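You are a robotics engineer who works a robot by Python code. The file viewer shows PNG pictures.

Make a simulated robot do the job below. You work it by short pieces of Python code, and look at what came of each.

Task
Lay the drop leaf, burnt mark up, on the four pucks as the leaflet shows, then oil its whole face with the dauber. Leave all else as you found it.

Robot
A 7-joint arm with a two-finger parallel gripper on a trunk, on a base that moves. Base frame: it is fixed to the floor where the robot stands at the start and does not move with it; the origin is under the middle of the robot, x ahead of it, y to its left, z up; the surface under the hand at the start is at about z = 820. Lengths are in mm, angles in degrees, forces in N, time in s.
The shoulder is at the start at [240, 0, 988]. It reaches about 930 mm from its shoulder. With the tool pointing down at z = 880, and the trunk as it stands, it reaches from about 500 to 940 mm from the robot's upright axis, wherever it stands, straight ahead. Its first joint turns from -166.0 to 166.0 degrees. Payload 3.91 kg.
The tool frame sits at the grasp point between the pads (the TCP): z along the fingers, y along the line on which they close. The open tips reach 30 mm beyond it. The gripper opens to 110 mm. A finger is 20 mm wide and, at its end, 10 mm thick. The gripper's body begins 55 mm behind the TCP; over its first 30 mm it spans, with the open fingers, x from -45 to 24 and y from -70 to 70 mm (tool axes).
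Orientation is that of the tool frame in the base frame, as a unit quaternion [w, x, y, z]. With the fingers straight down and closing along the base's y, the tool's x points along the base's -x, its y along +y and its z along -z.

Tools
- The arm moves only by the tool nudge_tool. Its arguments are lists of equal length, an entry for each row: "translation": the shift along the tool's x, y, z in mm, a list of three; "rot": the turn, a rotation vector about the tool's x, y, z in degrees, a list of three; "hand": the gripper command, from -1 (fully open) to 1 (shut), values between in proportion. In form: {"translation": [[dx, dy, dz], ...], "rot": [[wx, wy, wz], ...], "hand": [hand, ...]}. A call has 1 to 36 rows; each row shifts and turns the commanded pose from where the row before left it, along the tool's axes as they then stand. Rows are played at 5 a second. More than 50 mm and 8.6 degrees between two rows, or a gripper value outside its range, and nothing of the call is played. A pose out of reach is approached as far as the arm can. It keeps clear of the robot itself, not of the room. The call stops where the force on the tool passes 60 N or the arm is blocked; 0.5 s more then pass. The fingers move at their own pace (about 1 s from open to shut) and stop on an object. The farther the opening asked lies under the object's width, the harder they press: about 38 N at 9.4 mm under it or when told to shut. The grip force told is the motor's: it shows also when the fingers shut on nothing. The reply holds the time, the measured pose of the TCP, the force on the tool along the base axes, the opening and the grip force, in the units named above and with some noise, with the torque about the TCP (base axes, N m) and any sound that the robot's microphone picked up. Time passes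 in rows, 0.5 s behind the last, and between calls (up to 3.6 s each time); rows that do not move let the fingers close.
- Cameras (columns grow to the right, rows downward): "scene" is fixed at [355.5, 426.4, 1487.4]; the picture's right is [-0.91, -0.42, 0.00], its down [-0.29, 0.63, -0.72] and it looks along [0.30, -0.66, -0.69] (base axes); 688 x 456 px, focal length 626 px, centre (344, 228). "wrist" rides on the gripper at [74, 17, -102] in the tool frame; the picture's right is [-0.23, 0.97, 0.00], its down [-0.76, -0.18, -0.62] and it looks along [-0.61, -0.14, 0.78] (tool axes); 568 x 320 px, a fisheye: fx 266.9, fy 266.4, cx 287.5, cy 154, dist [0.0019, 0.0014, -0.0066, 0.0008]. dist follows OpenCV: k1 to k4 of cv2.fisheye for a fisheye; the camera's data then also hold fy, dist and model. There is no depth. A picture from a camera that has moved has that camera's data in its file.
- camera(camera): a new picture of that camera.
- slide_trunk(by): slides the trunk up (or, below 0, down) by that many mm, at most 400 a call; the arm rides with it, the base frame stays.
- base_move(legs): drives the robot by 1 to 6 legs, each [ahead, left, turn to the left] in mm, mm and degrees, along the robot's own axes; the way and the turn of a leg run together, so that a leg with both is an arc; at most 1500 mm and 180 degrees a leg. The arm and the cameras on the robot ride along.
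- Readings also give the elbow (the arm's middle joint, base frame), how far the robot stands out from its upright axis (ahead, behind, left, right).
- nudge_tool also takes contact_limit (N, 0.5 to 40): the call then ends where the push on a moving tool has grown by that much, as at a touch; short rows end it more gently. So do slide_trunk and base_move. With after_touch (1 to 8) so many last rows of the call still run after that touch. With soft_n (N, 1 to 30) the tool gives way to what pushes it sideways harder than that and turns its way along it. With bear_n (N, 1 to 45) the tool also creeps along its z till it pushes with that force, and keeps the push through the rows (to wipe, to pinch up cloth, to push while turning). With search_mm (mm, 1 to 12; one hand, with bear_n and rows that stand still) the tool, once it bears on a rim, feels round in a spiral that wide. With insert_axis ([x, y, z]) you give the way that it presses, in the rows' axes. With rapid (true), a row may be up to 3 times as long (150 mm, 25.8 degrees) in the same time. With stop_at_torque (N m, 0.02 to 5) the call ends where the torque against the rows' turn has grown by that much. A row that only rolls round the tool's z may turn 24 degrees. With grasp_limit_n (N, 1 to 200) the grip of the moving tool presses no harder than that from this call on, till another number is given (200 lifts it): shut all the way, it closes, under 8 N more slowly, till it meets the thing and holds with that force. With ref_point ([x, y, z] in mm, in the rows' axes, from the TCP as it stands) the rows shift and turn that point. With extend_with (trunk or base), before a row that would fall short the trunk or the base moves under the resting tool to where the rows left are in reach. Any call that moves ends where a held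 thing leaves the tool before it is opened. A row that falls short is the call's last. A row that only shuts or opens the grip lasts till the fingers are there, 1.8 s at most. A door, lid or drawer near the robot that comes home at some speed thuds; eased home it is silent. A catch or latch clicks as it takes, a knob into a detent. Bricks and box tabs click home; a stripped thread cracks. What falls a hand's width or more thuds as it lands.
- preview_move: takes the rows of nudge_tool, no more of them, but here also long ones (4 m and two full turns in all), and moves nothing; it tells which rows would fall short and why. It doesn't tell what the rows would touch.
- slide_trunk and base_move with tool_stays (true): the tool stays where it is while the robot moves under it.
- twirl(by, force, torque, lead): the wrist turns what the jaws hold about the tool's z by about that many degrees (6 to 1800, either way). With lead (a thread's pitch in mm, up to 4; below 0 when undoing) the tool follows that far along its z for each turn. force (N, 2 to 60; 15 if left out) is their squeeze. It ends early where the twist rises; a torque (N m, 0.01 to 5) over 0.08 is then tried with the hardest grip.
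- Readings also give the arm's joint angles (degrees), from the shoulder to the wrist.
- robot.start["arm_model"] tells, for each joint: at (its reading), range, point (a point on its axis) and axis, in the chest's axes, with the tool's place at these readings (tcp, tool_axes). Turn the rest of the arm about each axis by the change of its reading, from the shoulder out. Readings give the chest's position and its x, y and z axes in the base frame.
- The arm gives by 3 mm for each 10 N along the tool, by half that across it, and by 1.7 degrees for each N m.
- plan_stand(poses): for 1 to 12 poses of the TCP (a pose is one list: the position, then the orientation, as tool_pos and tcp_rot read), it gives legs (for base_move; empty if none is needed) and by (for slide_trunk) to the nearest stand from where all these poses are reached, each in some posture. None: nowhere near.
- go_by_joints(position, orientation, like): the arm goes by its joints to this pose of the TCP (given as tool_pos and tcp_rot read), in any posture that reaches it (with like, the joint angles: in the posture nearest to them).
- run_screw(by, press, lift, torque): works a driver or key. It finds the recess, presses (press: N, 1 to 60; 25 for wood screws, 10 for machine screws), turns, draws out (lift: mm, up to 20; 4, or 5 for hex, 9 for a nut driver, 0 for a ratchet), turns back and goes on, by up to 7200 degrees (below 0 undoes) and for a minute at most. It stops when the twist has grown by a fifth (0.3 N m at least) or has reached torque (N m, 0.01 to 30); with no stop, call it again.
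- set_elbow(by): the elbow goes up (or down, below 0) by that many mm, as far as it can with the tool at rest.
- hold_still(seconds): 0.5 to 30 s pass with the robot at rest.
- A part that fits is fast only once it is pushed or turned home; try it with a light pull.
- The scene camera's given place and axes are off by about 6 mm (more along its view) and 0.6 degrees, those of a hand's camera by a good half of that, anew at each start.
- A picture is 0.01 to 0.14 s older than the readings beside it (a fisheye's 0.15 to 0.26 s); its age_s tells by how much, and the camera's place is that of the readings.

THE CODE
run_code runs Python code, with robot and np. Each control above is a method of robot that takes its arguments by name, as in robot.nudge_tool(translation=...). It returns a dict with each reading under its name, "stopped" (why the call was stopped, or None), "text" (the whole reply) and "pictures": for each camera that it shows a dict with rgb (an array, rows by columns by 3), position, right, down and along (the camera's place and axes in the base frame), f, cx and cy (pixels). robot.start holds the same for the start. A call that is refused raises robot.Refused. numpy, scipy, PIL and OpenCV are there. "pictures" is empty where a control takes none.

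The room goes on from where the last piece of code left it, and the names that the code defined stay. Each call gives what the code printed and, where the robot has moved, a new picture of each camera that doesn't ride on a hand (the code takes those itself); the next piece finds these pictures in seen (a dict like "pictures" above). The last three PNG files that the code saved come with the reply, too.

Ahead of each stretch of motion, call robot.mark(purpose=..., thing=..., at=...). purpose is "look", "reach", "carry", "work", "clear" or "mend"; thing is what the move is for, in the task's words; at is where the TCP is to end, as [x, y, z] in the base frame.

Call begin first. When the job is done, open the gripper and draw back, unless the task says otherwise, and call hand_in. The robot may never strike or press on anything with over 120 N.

Request:
begin()

```text
The code runs in /workdir/runs/start0.
time_s: 0.0
tool_pos: [478.5, -280.9, 1012.5]
tcp_rot: [-0.001, 0.001, 1.0, 0.0]
force: [-0.7, -0.6, 0.5]
ft_torque: [0.0, -0.02, -0.05]
opening: 110.1
finger_force: 0.1
joint angles: [-11.9, 103.9, 60.9, 117.3, 63.1, 108.0, 66.6]
elbow: [582.9, 40.1, 1089.2]
trunk travel left (down, up): [-503.0, 179.0]
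robot x, y, heading: [1.6, 0.5, -0.1]
stands out: [657.0, 340.0, 340.0, 351.0]
chest position: [140.7, 0.1, 989.6]
chest axes: [[1.0, 0.0, 0.0], [0.0, 1.0, 0.0], [0.0, 0.0, 1.0]]
at 0 s; pictures: scene
```

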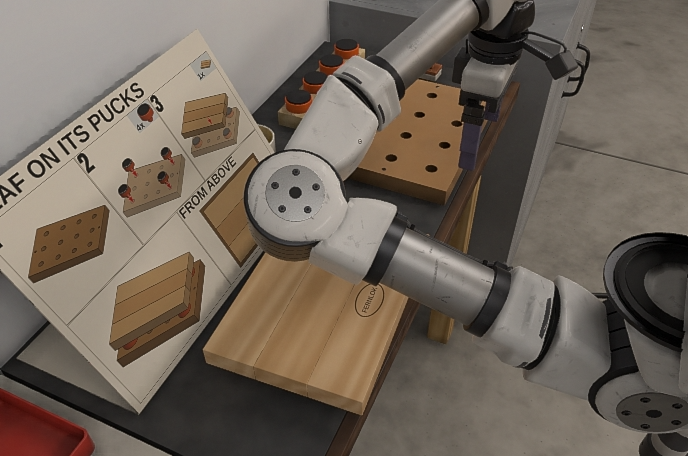

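```python
from PIL import Image
import cv2, json
print(robot.start.keys())
print({k:v for k,v in robot.start.items() if k not in('pictures','text')})
s=robot.camera(camera='scene'); w=robot.camera(camera='wrist')
S0=s['pictures']['scene']; W0=w['pictures']['wrist']
print({k:v for k,v in S0.items() if k!='rgb'});print({k:v for k,v in W0.items() if k!='rgb'})
def sv(im,name,sc=2,box=None):
    if isinstance(im,dict): im=im['rgb']
    I=Image.fromarray(np.asarray(im).astype(np.uint8))
    if box: I=I.crop(box)
    I=I.resize((int(I.width*sc),int(I.height*sc)),Image.LANCZOS); I.save(name)
sv(S0,'s.png',2); sv(W0,'w.png',2.5); sv(S0,'l.png',4,(0,20,290,420))
```

```text
dict_keys(['stopped', 'text', 'time_s', 'tool_pos', 'tcp_rot', 'force', 'ft_torque', 'opening', 'finger_force', 'joint angles', 'elbow', 'trunk travel left (down, up)', 'robot x, y, heading', 'stands out', 'chest position', 'chest axes', 'pictures', 'arm_model'])
{'stopped': None, 'time_s': 0.0, 'tool_pos': [478.5, -280.9, 1012.5], 'tcp_rot': [-0.001, 0.001, 1.0, 0.0], 'force': [-0.7, -0.6, 0.5], 'ft_torque': [0.0, -0.02, -0.05], 'opening': 110.1, 'finger_force': 0.1, 'joint angles': [-11.9, 103.9, 60.9, 117.3, 63.1, 108.0, 66.6], 'elbow': [582.9, 40.1, 1089.2], 'trunk travel left (down, up)': [-503.0, 179.0], 'robot x, y, heading': [1.6, 0.5, -0.1], 'stands out': [657.0, 340.0, 340.0, 351.0], 'chest position': [140.7, 0.1, 989.6], 'chest axes': [[1.0, 0.0, 0.0], [0.0, 1.0, 0.0], [0.0, 0.0, 1.0]], 'arm_model': {'at': [-11.87, 103.93, 60.87, 117.28, 63.08, 108.03, 66.57], 'range': [[-164.0, 164.0], [-66.0, 124.0], [-147.0, 147.0], [2.0, 147.0], [-164.0, 164.0], [-115.0, 115.0], [-172.0, 172.0]], 'point': [[100.0, 0.0, 100.0], [100.0, 0.0, 0.0], [202.6, 21.6, 26.0], [444.2, 40.8, 103.3], [431.6, -67.6, 154.2],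 [339.1, -281.3, 230.0], [339.1, -281.3, 160.0]], 'axis': [[0.0, 0.0, -1.0], [0.2056, -0.9786, 0.0], [0.9499, 0.1996, 0.2407], [0.3059, -0.4331, -0.8478], [-0.3776, -0.8727, 0.3096], [0.9178, -0.3971, -0.0001], [-0.0001, -0.0001, -1.0]], 'slides': [False, False, False, False, False, False, False], 'tcp': [339.1, -281.3, 25.0], 'tool_axes': [[-1.0, -0.0005, 0.0001], [-0.0005, 1.0, -0.0001], [-0.0001, -0.0001, -1.0]]}}
{'position': array([ 355.5,  426.4, 1487.4]), 'right': array([-0.9071, -0.421 ,  0.    ]), 'down': array([-0.2902,  0.6252, -0.7245]), 'along': array([ 0.305 , -0.6572, -0.6893]), 'f': 626.4, 'cx': 344.0, 'cy': 228.0, 'age_s': 0.091}
{'position': array([ 404.8, -264.5, 1113.8]), 'right': array([ 2.255e-01,  9.743e-01, -2.000e-04]), 'down': array([ 0.7635, -0.1767,  0.6212]), 'along': array([ 0.6052, -0.1402, -0.7836]), 'f': 266.9, 'cx': 287.5, 'cy': 154.0, 'fy': 266.4, 'dist': array([ 0.0019,  0.0014, -0.0066,  0.0008]), 'model': 'fisheye', 'age_s': 0.168}
at 0 s; pictures: s.png, w.png, l.png
```

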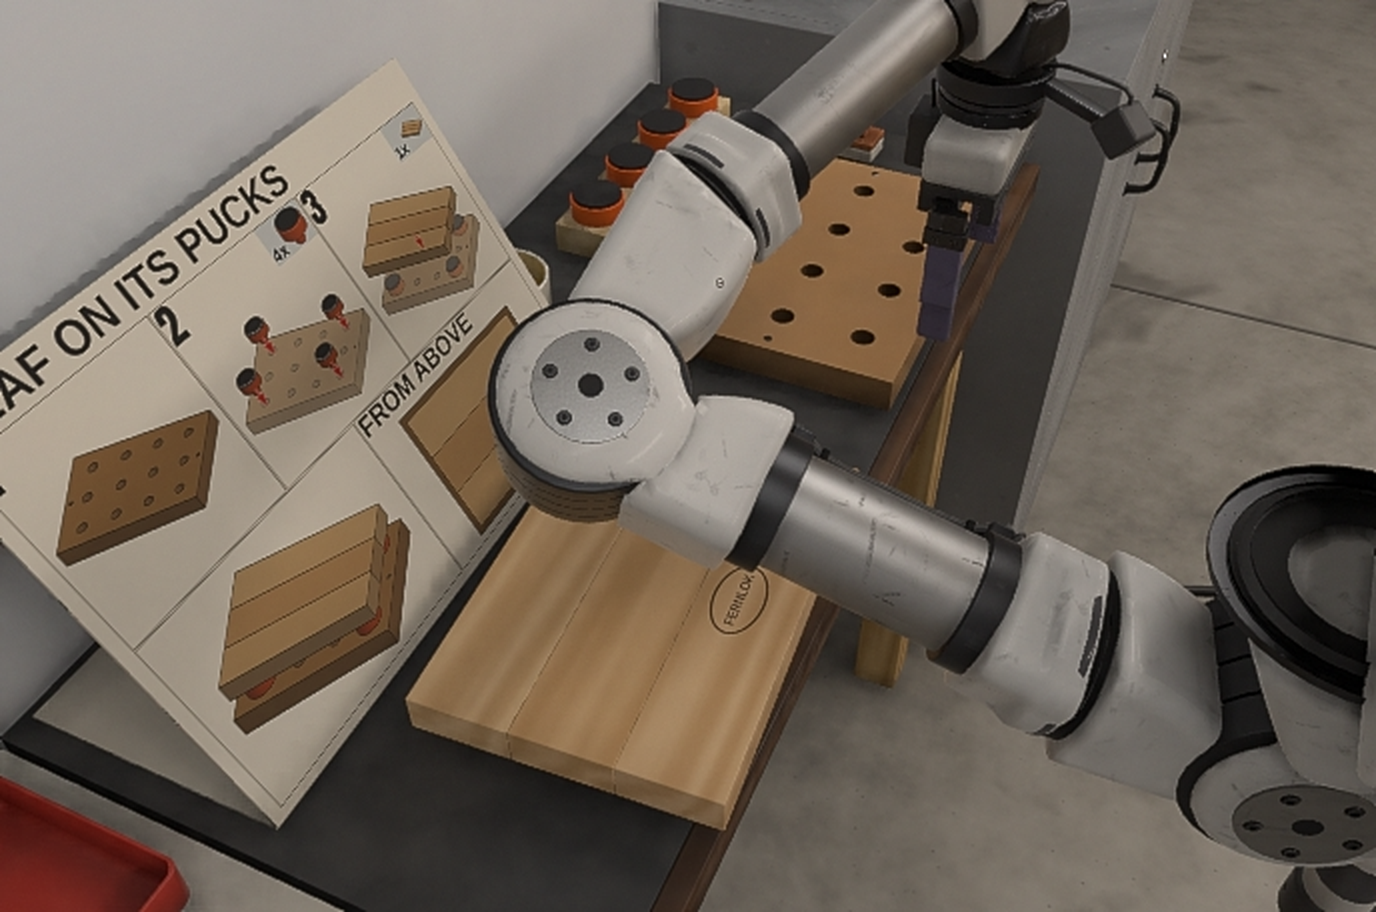

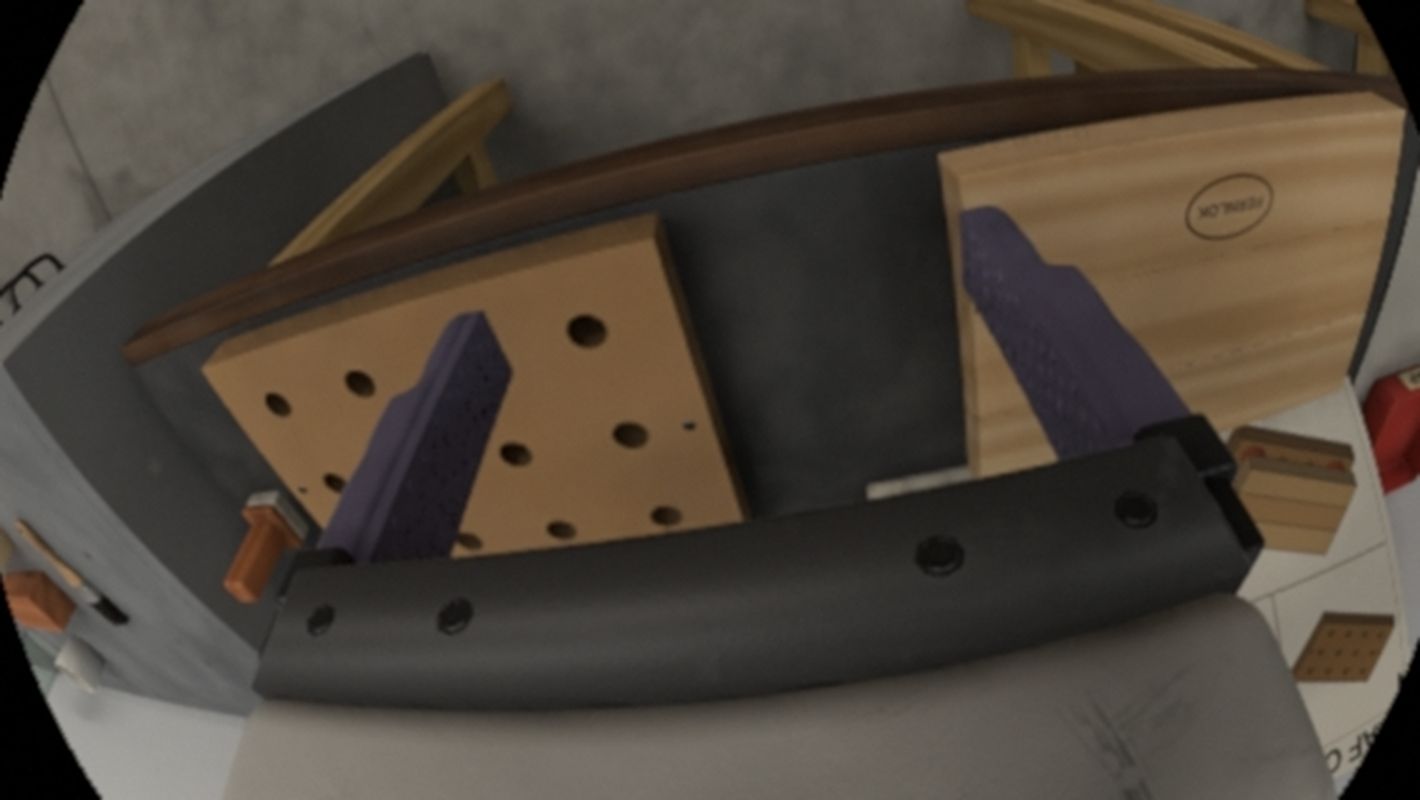

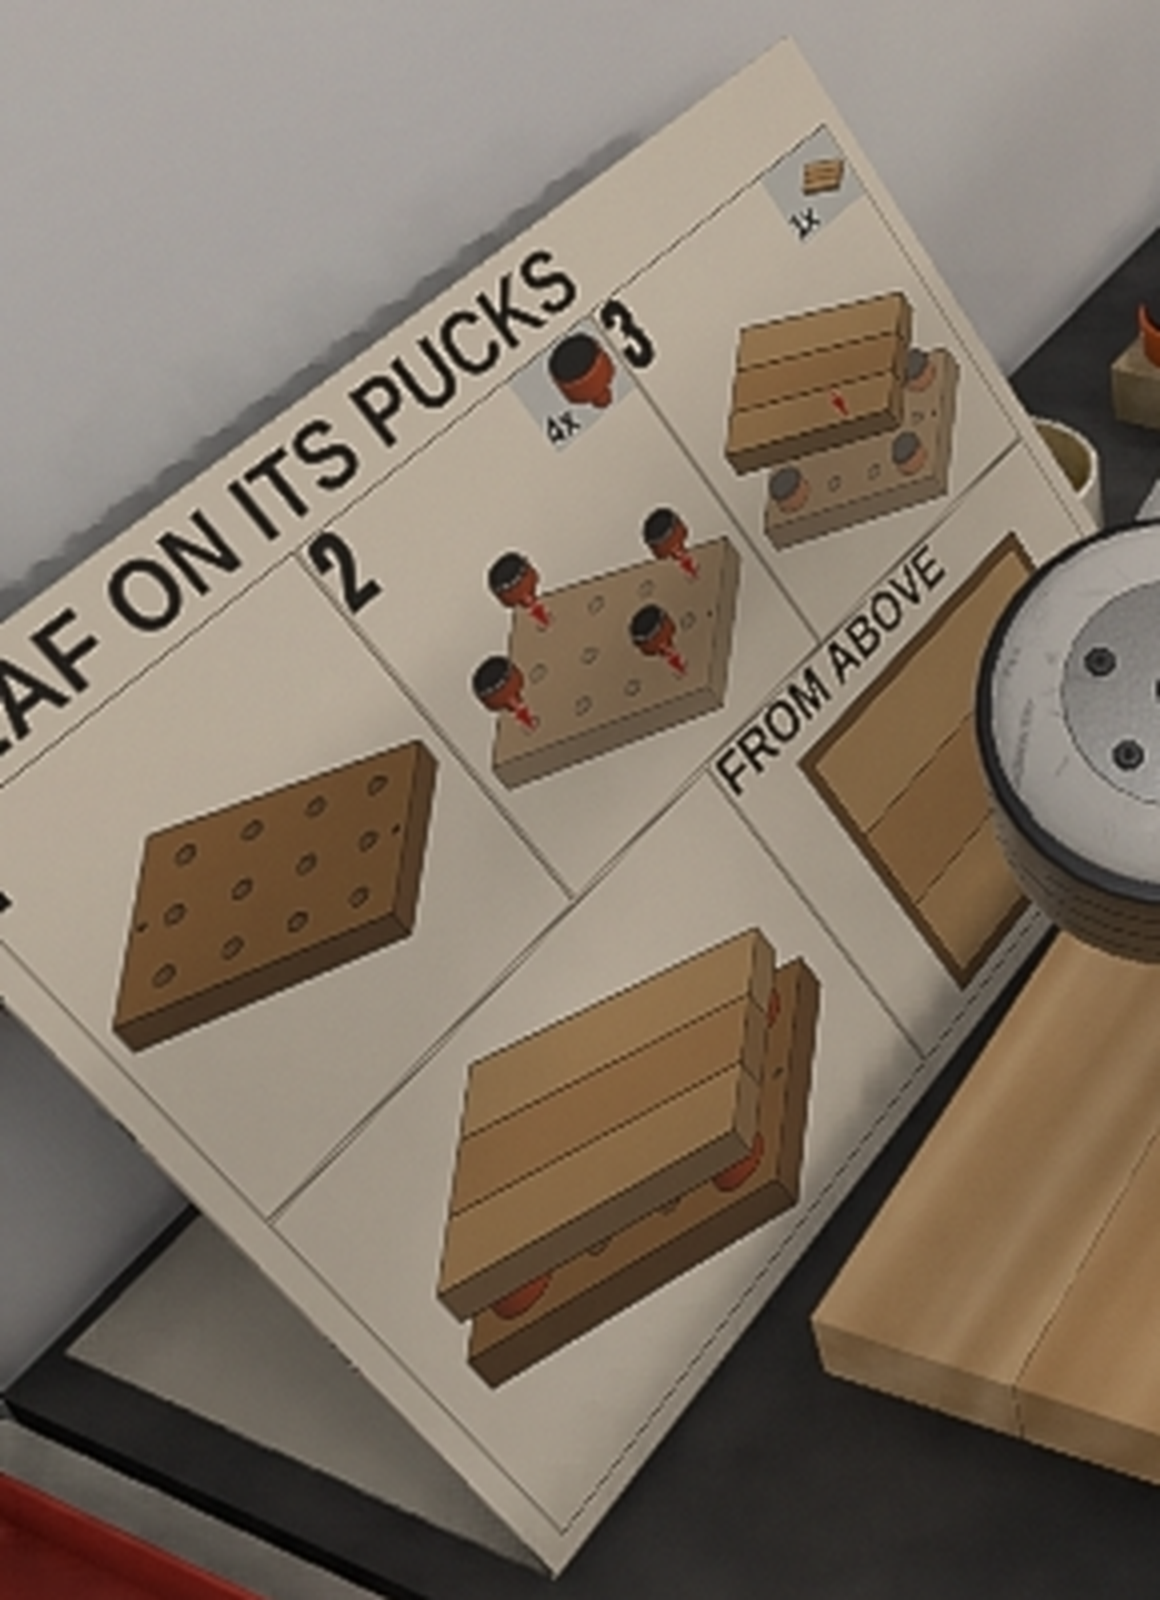

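```python
from scipy.spatial.transform import Rotation as Rot
def ray(c,u,v):
    if c.get('model')=='fisheye':
        K=np.array([[c['f'],0,c['cx']],[0,c['fy'],c['cy']],[0,0,1.]])
        xd=(u-c['cx'])/c['f']; yd=(v-c['cy'])/c['fy']; td=np.hypot(xd,yd); k=c['dist']; t=td
        for i in range(20):
            t=t-(t*(1+k[0]*t**2+k[1]*t**4+k[2]*t**6+k[3]*t**8)-td)/(1+3*k[0]*t**2+5*k[1]*t**4+7*k[2]*t**6+9*k[3]*t**8)
        d=np.array([np.sin(t)*xd/max(td,1e-9),np.sin(t)*yd/max(td,1e-9),np.cos(t)])
    else:
        d=np.array([(u-c['cx'])/c['f'],(v-c['cy'])/c['f'],1.])
    r=d[0]*np.array(c['right'])+d[1]*np.array(c['down'])+d[2]*np.array(c['along'])
    return np.array(c['position'],float), r/np.linalg.norm(r)
def onz(c,u,v,z):
    o,r=ray(c,u,v); return o+r*(z-o[2])/r[2]
def proj(c,P):
    P=np.atleast_2d(np.array(P,float))-np.array(c['position'])
    x=P@np.array(c['right']);y=P@np.array(c['down']);z=P@np.array(c['along'])
    if c.get('model')=='fisheye':
        r=np.hypot(x,y);t=np.arctan2(r,z);k=c['dist']
        td=t*(1+k[0]*t**2+k[1]*t**4+k[2]*t**6+k[3]*t**8)
        return np.stack([c['cx']+c['f']*td*x/np.maximum(r,1e-9),c['cy']+c['fy']*td*y/np.maximum(r,1e-9)],1)
    return np.stack([c['cx']+c['f']*x/z,c['cy']+c['f']*y/z],1)
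def tri(*obs):
    A=np.zeros((3,3));b=np.zeros(3);L=[]
    for c,u,v in obs:
        o,r=ray(c,u,v);M=np.eye(3)-np.outer(r,r);A+=M;b+=M@o;L.append((o,M))
    P=np.linalg.solve(A,b)
    return P,[round(float(np.linalg.norm(M@(P-o))),1) for o,M in L]
np.set_printoptions(precision=1,suppress=True)
def P2(u,v,sc,box=(0,0)): return ((u+.5)/sc-.5+box[0],(v+.5)/sc-.5+box[1])
for n,a,b in [('hole near-left',(862,337),(586,330)),('hole mid-left',(783,316),(630,434)),('screw left',(768,338),(689,426)),('board corner',(893,380),(655,233)),('leaf near left top',(727,806),(1402,110)),('leaf far left top',(407,698),(1347,378)),('mark',(739,599),(1229,206)),('hole mid 2',(812,270),(515,454)),('screw right',(876,173),(303,490))]:
    print(n,tri((S0,*P2(*a,2)),(W0,*P2(*b,2.5))))
sv(S0,'a.png',5,(250,10,540,230)); sv(S0,'b.png',5,(190,230,480,456)); sv(W0,'c.png',6,(0,110,200,290))
```

```text
hole near-left (array([ 565.3, -368.4,  848.9]), [3.4, 3.4])
hole mid-left (array([ 635.9, -368.9,  847.5]), [3.0, 3.0])
screw left (array([ 635.8, -335.2,  848.8]), [2.6, 2.6])
board corner (array([ 522.2, -319.9,  854.9]), [4.5, 4.5])
leaf near left top (array([491. ,  84.4, 872.5]), [0.2, 0.2])
leaf far left top (array([685. , 101.9, 873.7]), [5.3, 5.3])
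mark (array([540.9, -52.1, 874.2]), [1.6, 1.6])
hole mid 2 (array([ 637.6, -441.5,  846.8]), [3.3, 3.3])
screw right (array([ 640.8, -622.3,  844.9]), [2.9, 2.9])
at 0 s; pictures: a.png, b.png, c.png
```

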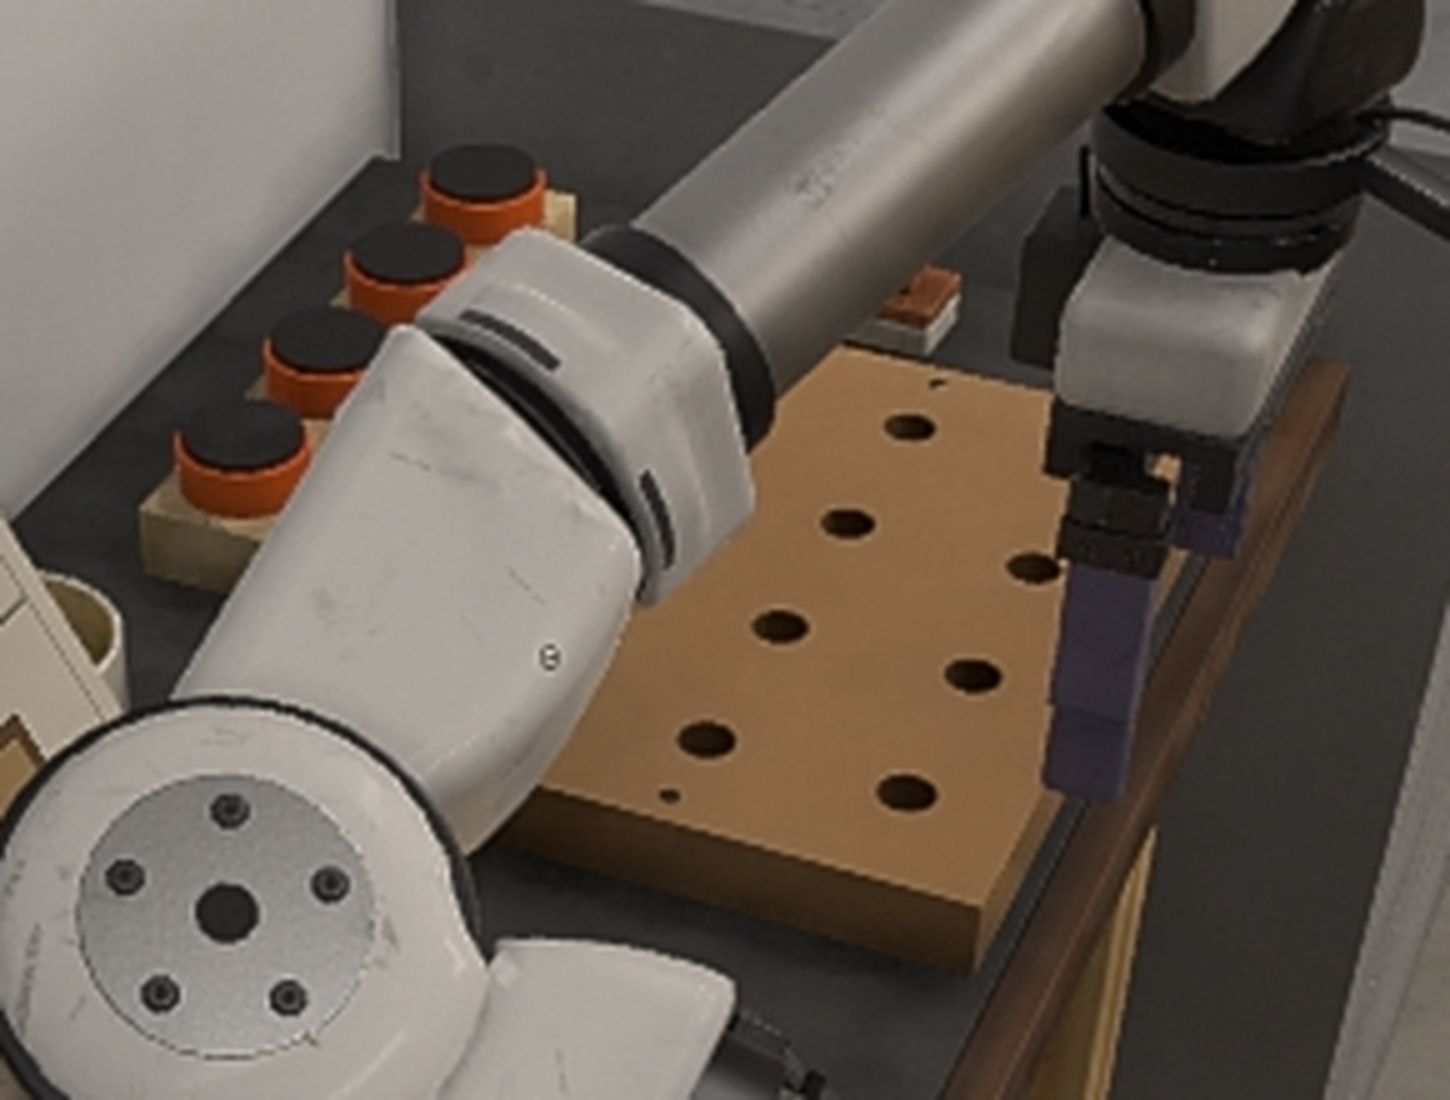

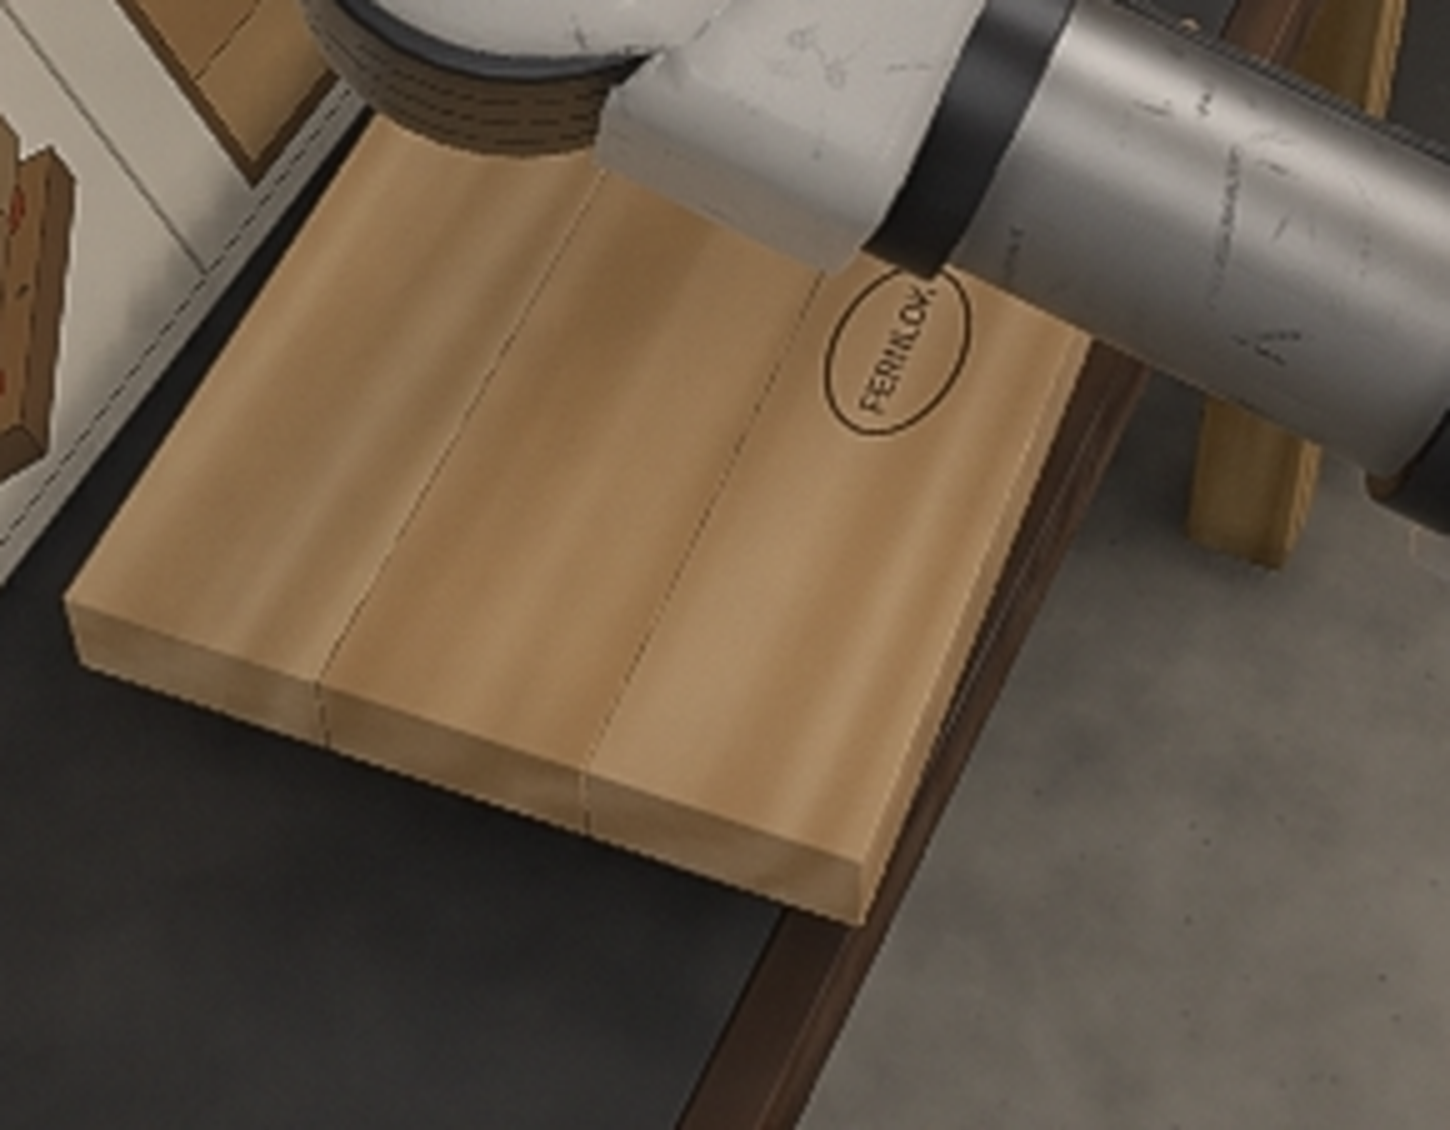

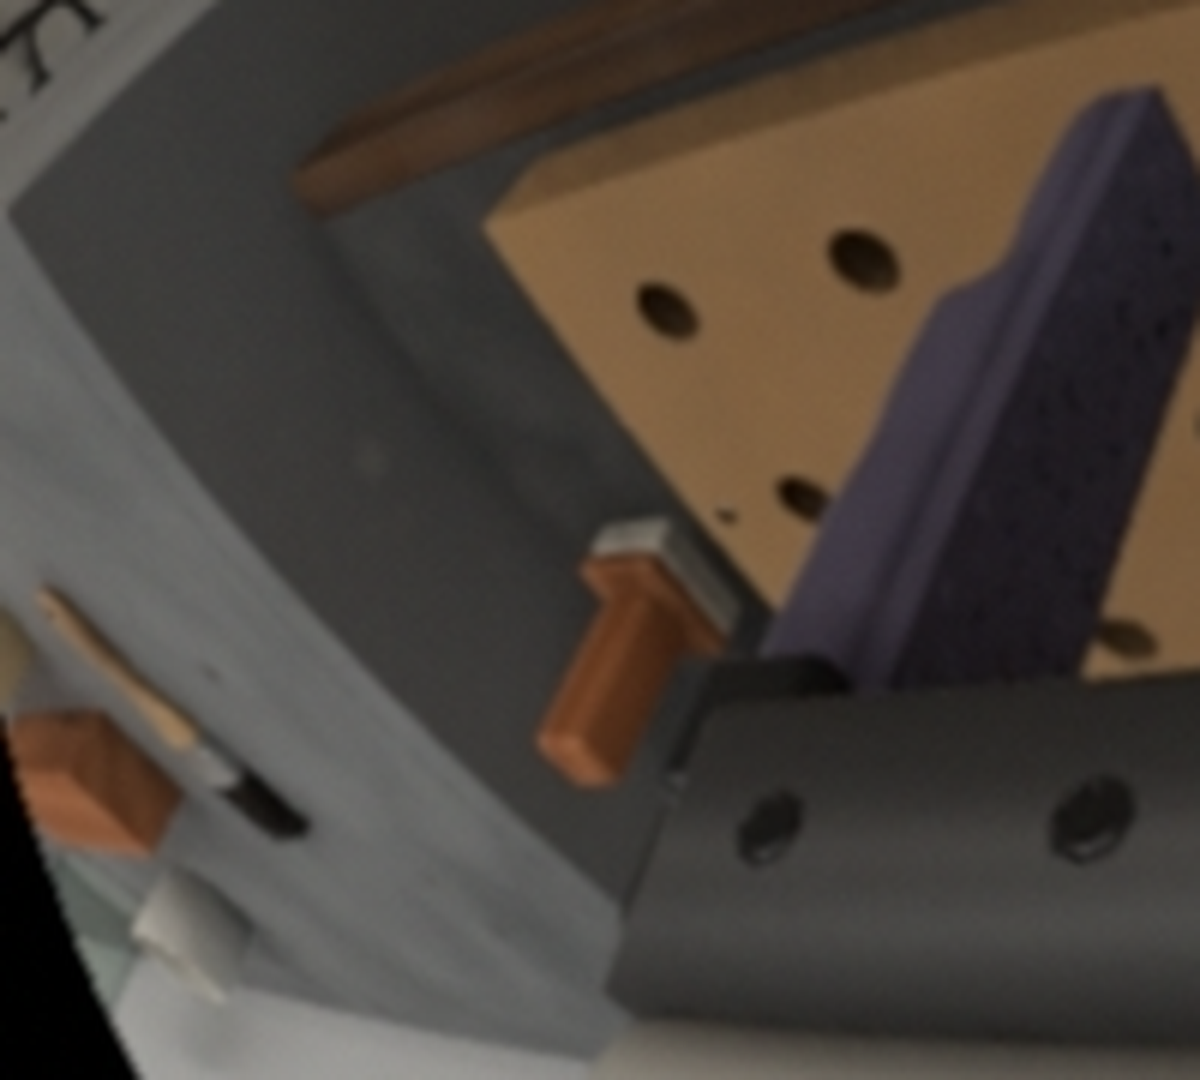

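```python
from PIL import ImageDraw
def topview(c,z,xr,yr,s=1.5,name=None,grid=50):
    # picture: up=+x, left=+y
    xs=np.arange(xr[1],xr[0],-1/s); ys=np.arange(yr[1],yr[0],-1/s)
    X,Y=np.meshgrid(xs,ys,indexing='ij')
    uv=proj(c,np.stack([X.ravel(),Y.ravel(),np.full(X.size,z)],1)).astype(np.float32)
    im=cv2.remap(np.asarray(c['rgb']).astype(np.uint8),uv[:,0].reshape(X.shape),uv[:,1].reshape(X.shape),cv2.INTER_CUBIC)
    I=Image.fromarray(im)
    if grid:
        d=ImageDraw.Draw(I,'RGBA')
        for x in range(int(np.ceil(xr[0]/grid))*grid,int(xr[1]),grid):
            d.line([(0,(xr[1]-x)*s),(I.width,(xr[1]-x)*s)],fill=(0,255,255,70)); d.text((2,(xr[1]-x)*s),str(x),fill=(255,255,0))
        for y in range(int(np.ceil(yr[0]/grid))*grid,int(yr[1]),grid):
            d.line([((yr[1]-y)*s,0),((yr[1]-y)*s,I.height)],fill=(0,255,255,70)); d.text(((yr[1]-y)*s+2,2),str(y),fill=(255,255,0))
    if name: I.save(name)
    return I
topview(S0,820,(400,1100),(-900,400),1.1,'a.png'); topview(W0,820,(400,1100),(-900,400),1.1,'b.png')
B=(250,10)
for p in [(243,437),(326,340),(407,252),(483,171)]:
    print([onz(S0,*P2(*p,5,B),z) for z in (870,880)])
print('dauber', tri((S0,*P2(960,272,5,B)),(W0,*P2(583,570,6,(0,110)))), onz(W0,*P2(667,520,6,(0,110)),820), onz(S0,*P2(930,355,5,B),820))
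B=(190,230)
print(onz(S0,*P2(864,860,5,B),873),onz(S0,*P2(64,598,5,B),873),[onz(S0,*P2(861,924,5,B),z) for z in (845,850,855)])
print(onz(W0,*P2(957,172,2.5),873),onz(W0,*P2(939,154,2.5),849),onz(W0,*P2(1402,110,2.5),873),onz(W0,*P2(1347,378,2.5),873))
```

```text
[array([ 851.5, -442.9,  870. ]), array([ 843.4, -428.8,  880. ])]
[array([ 855. , -517.3,  870. ]), array([ 846.9, -502. ,  880. ])]
[array([ 856.5, -591.6,  870. ]), array([ 848.4, -575.1,  880. ])]
[array([ 857.4, -665.8,  870. ]), array([ 849.3, -648.1,  880. ])]
dauber (array([ 669.5, -735.4,  828.8]), [3.4, 3.4]) [ 656.8 -679.3  820. ] [ 665.1 -687.5  820. ]
[492.1  83.8 873. ] [691.7  99.7 873. ] [array([492.4,  83.4, 845. ]), array([491.4,  86.1, 850. ]), array([490.3,  88.8, 855. ])]
[ 507.6 -192.9  873. ] [ 508.3 -193.3  849. ] [491.1  83.8 873. ] [678.2  99.7 873. ]
at 0 s; pictures: a.png, b.png
```

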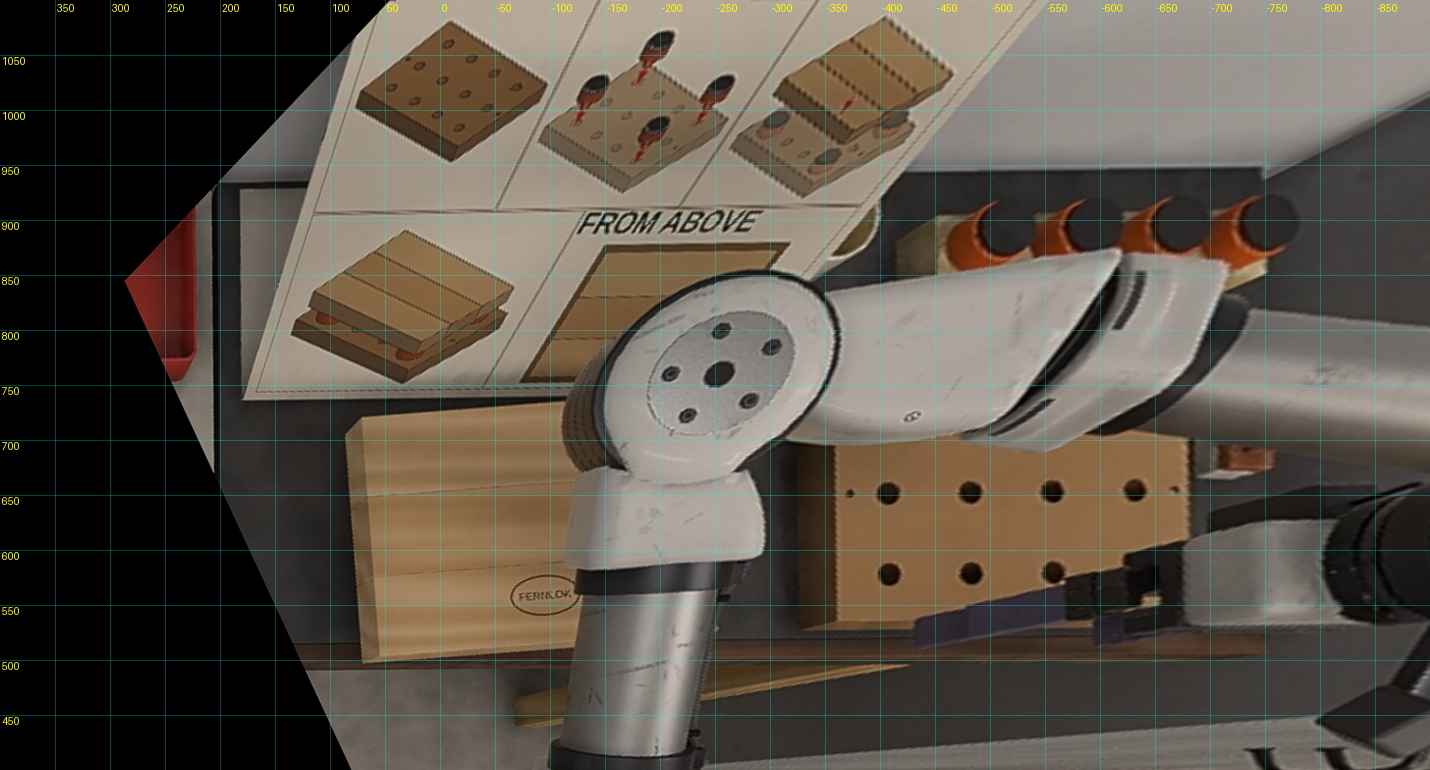

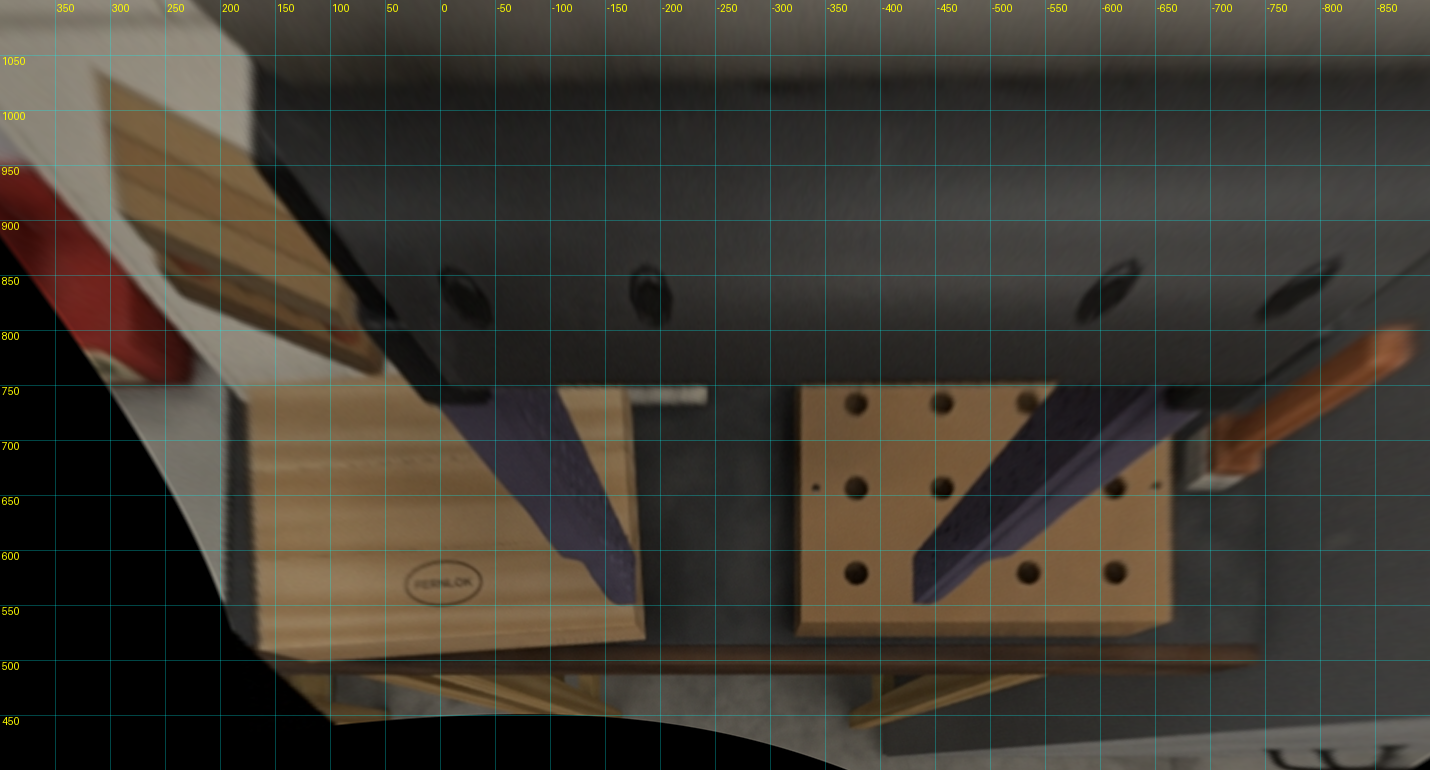

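```python
p=onz(W0,*P2(425,55,2.5),0); print('cab floor corner',p)
for z in (850,880,900,920,950): print(z,onz(W0,*P2(8,362,2.5),z), onz(S0,*P2(820,22,2),z))
print('leg',onz(S0,*P2(890,685,2),0), onz(W0,*P2(505,85,2.5),0),onz(W0,*P2(972,5,2.5),0))
print('cup', [onz(S0,*P2(549,268,2),z) for z in (850,870,890)])
qd=[0,0,1,0]
poses=[[850,-650,865]+qd,[850,-650,930]+qd,[850,-430,865]+qd,[565,-368,865]+qd,[565,-578,865]+qd,[810,-290,960]+qd,[685,-695,890]+qd]
print(robot.plan_stand(poses=poses))
```

```text
cab floor corner [ 445.  -792.2    0. ]
850 [ 451.3 -879.9  850. ] [ 807.2 -909.8  850. ]
880 [ 446. -810.  880.] [ 786.  -846.9  880. ]
900 [ 442.5 -763.3  900. ] [ 771.8 -805.   900. ]
920 [ 439.  -716.6  920. ] [ 757.6 -763.   920. ]
950 [ 433.7 -646.6  950. ] [ 736.4 -700.1  950. ]
leg [ 547.7 -679.7    0. ] [ 546.5 -671.5    0. ] [577.  122.8   0. ]
cup [array([ 849.4, -347.3,  850. ]), array([ 833.9, -323. ,  870. ]), array([ 818.4, -298.8,  890. ])]
{'stopped': None, 'text': 'legs: [[75.0, -450.0, 0.0]]\nby: 0.0', 'legs': [[75.0, -450.0, 0.0]], 'by': 0.0, 'pictures': {}}
at 0 s; pictures: scene
```

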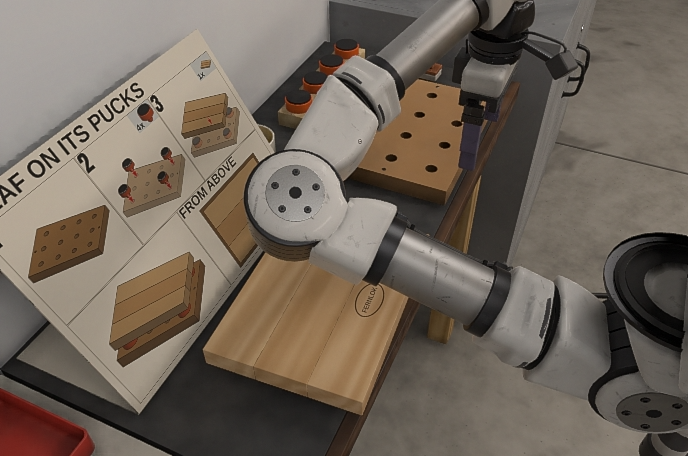

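```python
from scipy.optimize import least_squares
AM=robot.start['arm_model']
def fk(q,chest,pts=False):
    R=np.eye(3);t=np.zeros(3);P=[]
    for i in range(7):
        a=np.array(AM['axis'][i]);a/=np.linalg.norm(a);p=np.array(AM['point'][i])
        P.append(R@p+t+chest)
        Ri=Rot.from_rotvec(a*np.radians(q[i]-AM['at'][i])).as_matrix()
        t=R@(p-Ri@p)+t;R=R@Ri
    T=R@np.array(AM['tcp'])+t+chest; Rt=R@np.array(AM['tool_axes']).T
    return (T,Rt,P) if pts else (T,Rt)
lo,hi=np.array(AM['range']).T
def ik(p,R,chest,q0):
    def f(q):
        T,Rt=fk(q,chest);return np.r_[T-p,Rot.from_matrix(R.T@Rt).as_rotvec()*300,0.01*(q-q0)]
    r=least_squares(f,np.clip(q0,lo+.01,hi-.01),bounds=(lo,hi));return r.x,np.linalg.norm(r.fun[:6])
RD=np.array([[-1,0,0],[0,1,0],[0,0,-1.]])
q0=np.array(AM['at'])
for b in [(30,-380)]:
    ch=np.array([140+b[0],b[1],989.])
    for p in poses:
        q,e=ik(np.array(p[:3]),RD,ch,q0);print(p[:3],q,round(e,1),fk(q,ch,1)[2][3])
# level hand: camera to the left (A) or to the right (B)
RA=np.array([[0,1,0],[0,0,1],[1,0,0.]]).T; RB=np.array([[0,-1,0],[0,0,-1],[1,0,0.]]).T
print(np.linalg.det(RA),np.linalg.det(RB))
for b in [(-100,-300,1150),(-200,-300,1050),(-250,-380,989),(-250,-380,1100)]:
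    ch=np.array([140+b[0],b[1],b[2]]);print(b)
    for R in (RA,RB):
        q=q0
        for p in [(450,-55,861),(535,-55,861),(550,-250,920),(571,-474,887),(480,-474,887)]:
            q,e=ik(np.array(p),R,ch,q);print('  ',p,q,round(e,1),fk(q,ch,1)[2][3])
```

```text
[850, -650, 865] [ -7.7  94.8  84.1  65.1  88.1  97.4 122.2] 0.0 [ 629.9 -366.9 1022.6]
[850, -650, 930] [ -6.   99.6  81.   61.   85.8 102.5 123.8] 0.0 [ 625.7 -377.9 1054.6]
[850, -430, 865] [-36.3  93.2  81.6  82.5  87.9  98.7 133.4] 0.0 [ 580.2 -195.7 1014.1]
[565, -368, 865] [-68.6  79.4  69.4 141.1  80.5 111.1 107.6] 0.0 [430.7 -60.6 934.8]
[565, -578, 865] [-30.8  90.1  75.9 130.7  80.6 100.6  79.2] 0.0 [ 596.6 -224.9  998.1]
[810, -290, 960] [-51.9  96.4  70.6  85.9  84.7 109.7 144. ] 0.0 [ 515.9 -119.9 1040.7]
[685, -695, 890] [-11.2  95.1  79.1  96.6  83.6 100.2  93.6] 0.0 [ 627.9 -344.3 1027.3]
1.0 1.0
(-100, -300, 1150)
   (450, -55, 861) [-44.9 120.9 147.  147.  164.   97.8 118.4] 254.9 [ 383.3  -84.9 1309.3]
   (535, -55, 861) [-44.  123.2 147.  138.8 164.   86.8 120.4] 235.8 [ 381.5  -93.2 1322.4]
   (550, -250, 920) [-21.7 119.7 147.  146.4 164.  109.2 112.9] 123.0 [ 451.4 -196.8 1302.3]
   (571, -474, 887) [  2.9 103.6 147.  126.6 164.  115.  115.4] 30.2 [ 495.4 -337.  1205.8]
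   (480, -474, 887) [  5.1 106.7 147.  137.  160.6 115.  111.4] 66.5 [ 490.1 -350.8 1225.2]
   (450, -55, 861) [-65.  -20.   -1.3 125.4  96.2  67.1 163.3] 0.0 [ 101.3 -381.2  799.7]
   (535, -55, 861) [-60.3 -12.8   6.9 119.5 103.4  55.8 159.6] 0.0 [ 121.  -341.9  791.3]
   (550, -250, 920) [-58.  -33.9  30.2 140.1 129.9  41.9 150.7] 0.0 [  62.  -458.4  834.3]
   (571, -474, 887) [-52.6 -48.4  55.5 126.3 143.1  11.3 164.7] 0.0 [   7.4 -520.9  896.1]
   (480, -474, 887) [-30.  -53.5  43.6 134.6 140.9   0.6 162.8] 0.0 [ -85.3 -458.   915.3]
(-200, -300, 1050)
   (450, -55, 861) [-109.   105.7  102.2  135.7  164.    25.3  172. ] 159.7 [ -40.7   40.8 1140.3]
   (535, -55, 861) [-94.6 103.9 104.9 123.4 164.   26.6 172. ] 148.9 [  45.6   53.2 1127.7]
   (550, -250, 920) [-73.9 102.6  97.5 138.2 164.   62.8 172. ] 109.4 [ 171.1   28.8 1124.2]
   (571, -474, 887) [ -2.1 120.9 147.  123.3 164.   95.3 117.3] 9.1 [ 364.5 -307.4 1209.5]
   (480, -474, 887) [  0.2 119.4 146.1 136.1 162.9 110.3 114.3] 0.0 [ 367.9 -320.6 1201.1]
   (450, -55, 861) [-59.4  -5.4   8.9 129.5 115.3  58.7 139. ] 0.0 [  45.1 -302.1  688.4]
   (535, -55, 861) [-53.5   3.9  13.8 119.4 122.9  49.5 133.9] 0.0 [  81.8 -257.7  693.2]
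   (550, -250, 920) [-92.6  -5.9  80.9 136.  164.   47.4 106.9] 0.0 [  76.2 -329.7  691.4]
   (571, -474, 887) [-81.5 -58.   78.2 123.3 164.   27.  161.1] 0.0 [  29.8 -603.2  853.1]
   (480, -474, 887) [-63.5 -60.3  68.  136.1 161.5  24.2 161.3] 0.0 [ -67.1 -588.5  860. ]
(-250, -380, 989)
   (450, -55, 861) [-107.   106.   100.8  119.8  164.    10.9  172. ] 127.2 [ -78.6  -37.2 1081.8]
   (535, -55, 861) [-92.9 104.7 103.8 107.2 164.   11.7 172. ] 118.4 [   6.4  -28.4 1072.1]
   (550, -250, 920) [-81.3 105.9  95.  127.2 164.   44.6 172. ] 83.7 [  77.4  -42.3 1084.6]
   (571, -474, 887) [-22.1 124.  131.4 121.8 164.   84.  130.8] 45.9 [ 288.5 -287.1 1170.9]
   (480, -474, 887) [-24.3 124.  127.7 137.6 164.   98.9 129.5] 43.0 [ 284.5 -277.8 1172.3]
   (450, -55, 861) [-68.6  14.6  18.7 117.8 116.1  58.8 129.3] 0.0 [  45.4 -269.6  649.1]
   (535, -55, 861) [-61.1  22.8  21.1 106.5 120.5  49.6 127.1] 0.0 [  83.1 -237.6  669.8]
   (550, -250, 920) [-43.2  17.7  25.6 127.  156.5  52.9  96.7] 0.0 [ 102.2 -295.4  655.7]
   (571, -474, 887) [ 79.2  69.2 -96.8 123.8 164.   45.  172. ] 4.4 [  87.1 -702.5  857.1]
   (480, -474, 887) [  92.7   70.3 -103.4  139.3  163.1   47.9  171.2] 0.0 [   8.7 -717.3  859.9]
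(-250, -380, 1100)
   (450, -55, 861) [-99.9 102.2 110.7 113.8 164.   10.9 172. ] 175.2 [ -38.5  -25.2 1163.9]
   (535, -55, 861) [-86.8  99.8 112.3 100.7 164.   10.6 172. ] 161.8 [  42.7  -25.4 1147.7]
   (550, -250, 920) [-75.7 102.2 104.2 123.3 164.   45.4 172. ] 133.2 [ 110.3  -45.7 1167.5]
   (571, -474, 887) [ -9.2 116.6 147.  116.3 164.   88.4 119.7] 58.9 [ 323.9 -345.5 1234.6]
   (480, -474, 887) [ -8.1 116.7 147.  130.8 164.  103.1 115.6] 52.6 [ 324.3 -352.  1235.3]
   (450, -55, 861) [-64.8   5.8  13.8 108.7 107.2  54.5 149.7] 0.0 [  27.6 -319.9  745.3]
   (535, -55, 861) [-57.9  14.8  16.9  97.6 109.3  44.5 148.2] 0.0 [  65.  -279.8  760.7]
   (550, -250, 920) [-43.8   4.7  24.7 120.5 148.2  38.5 113.8] 0.0 [  44.6 -348.   743.9]
   (571, -474, 887) [-91.9 -35.8  84.1 115.8 164.   27.9 140.1] 0.0 [  31.8 -586.3  805.9]
   (480, -474, 887) [-69.3 -39.8  64.  130.1 159.6  28.3 143.8] 0.0 [ -57.7 -595.5  813.5]
at 0 s; pictures: none, as the robot has not moved
```

```python
robot.mark(purpose='reach',thing='pucks',at=[508,-661,1012])
r=robot.base_move(legs=[[30,-380,0]]);print(r['text'])
def snap():
    global last
    s=robot.camera(camera='scene'); w=robot.camera(camera='wrist'); last=w
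    return s['pictures']['scene'],w['pictures']['wrist']
S1,W1=snap(); print(last['text']); print(S1['position'])
sv(S1,'s.png',2); sv(W1,'w.png',2.5)
```

```text
time_s: 3.6
tool_pos: [508.9, -666.9, 1014.3]
tcp_rot: [-0.001, 0.002, 1.0, 0.0]
force: [-0.2, 0.0, -0.5]
ft_torque: [-0.05, -0.02, 0.02]
opening: 110.1
finger_force: 0.0
joint angles: [-11.9, 103.9, 60.9, 117.3, 63.1, 108.0, 66.6]
elbow: [612.6, -347.2, 1089.0]
trunk travel left (down, up): [-503.0, 179.0]
robot x, y, heading: [29.8, -383.1, -0.0]
stands out: [656.0, 340.0, 340.0, 351.0]
chest position: [169.2, -384.5, 987.7]
chest axes: [[1.0, -0.0022, 0.0001], [0.0022, 1.0, -0.0003], [-0.0001, 0.0003, 1.0]]
taken
[ 355.5  426.4 1487.4]
at 4 s; pictures: scene, s.png, w.png
```

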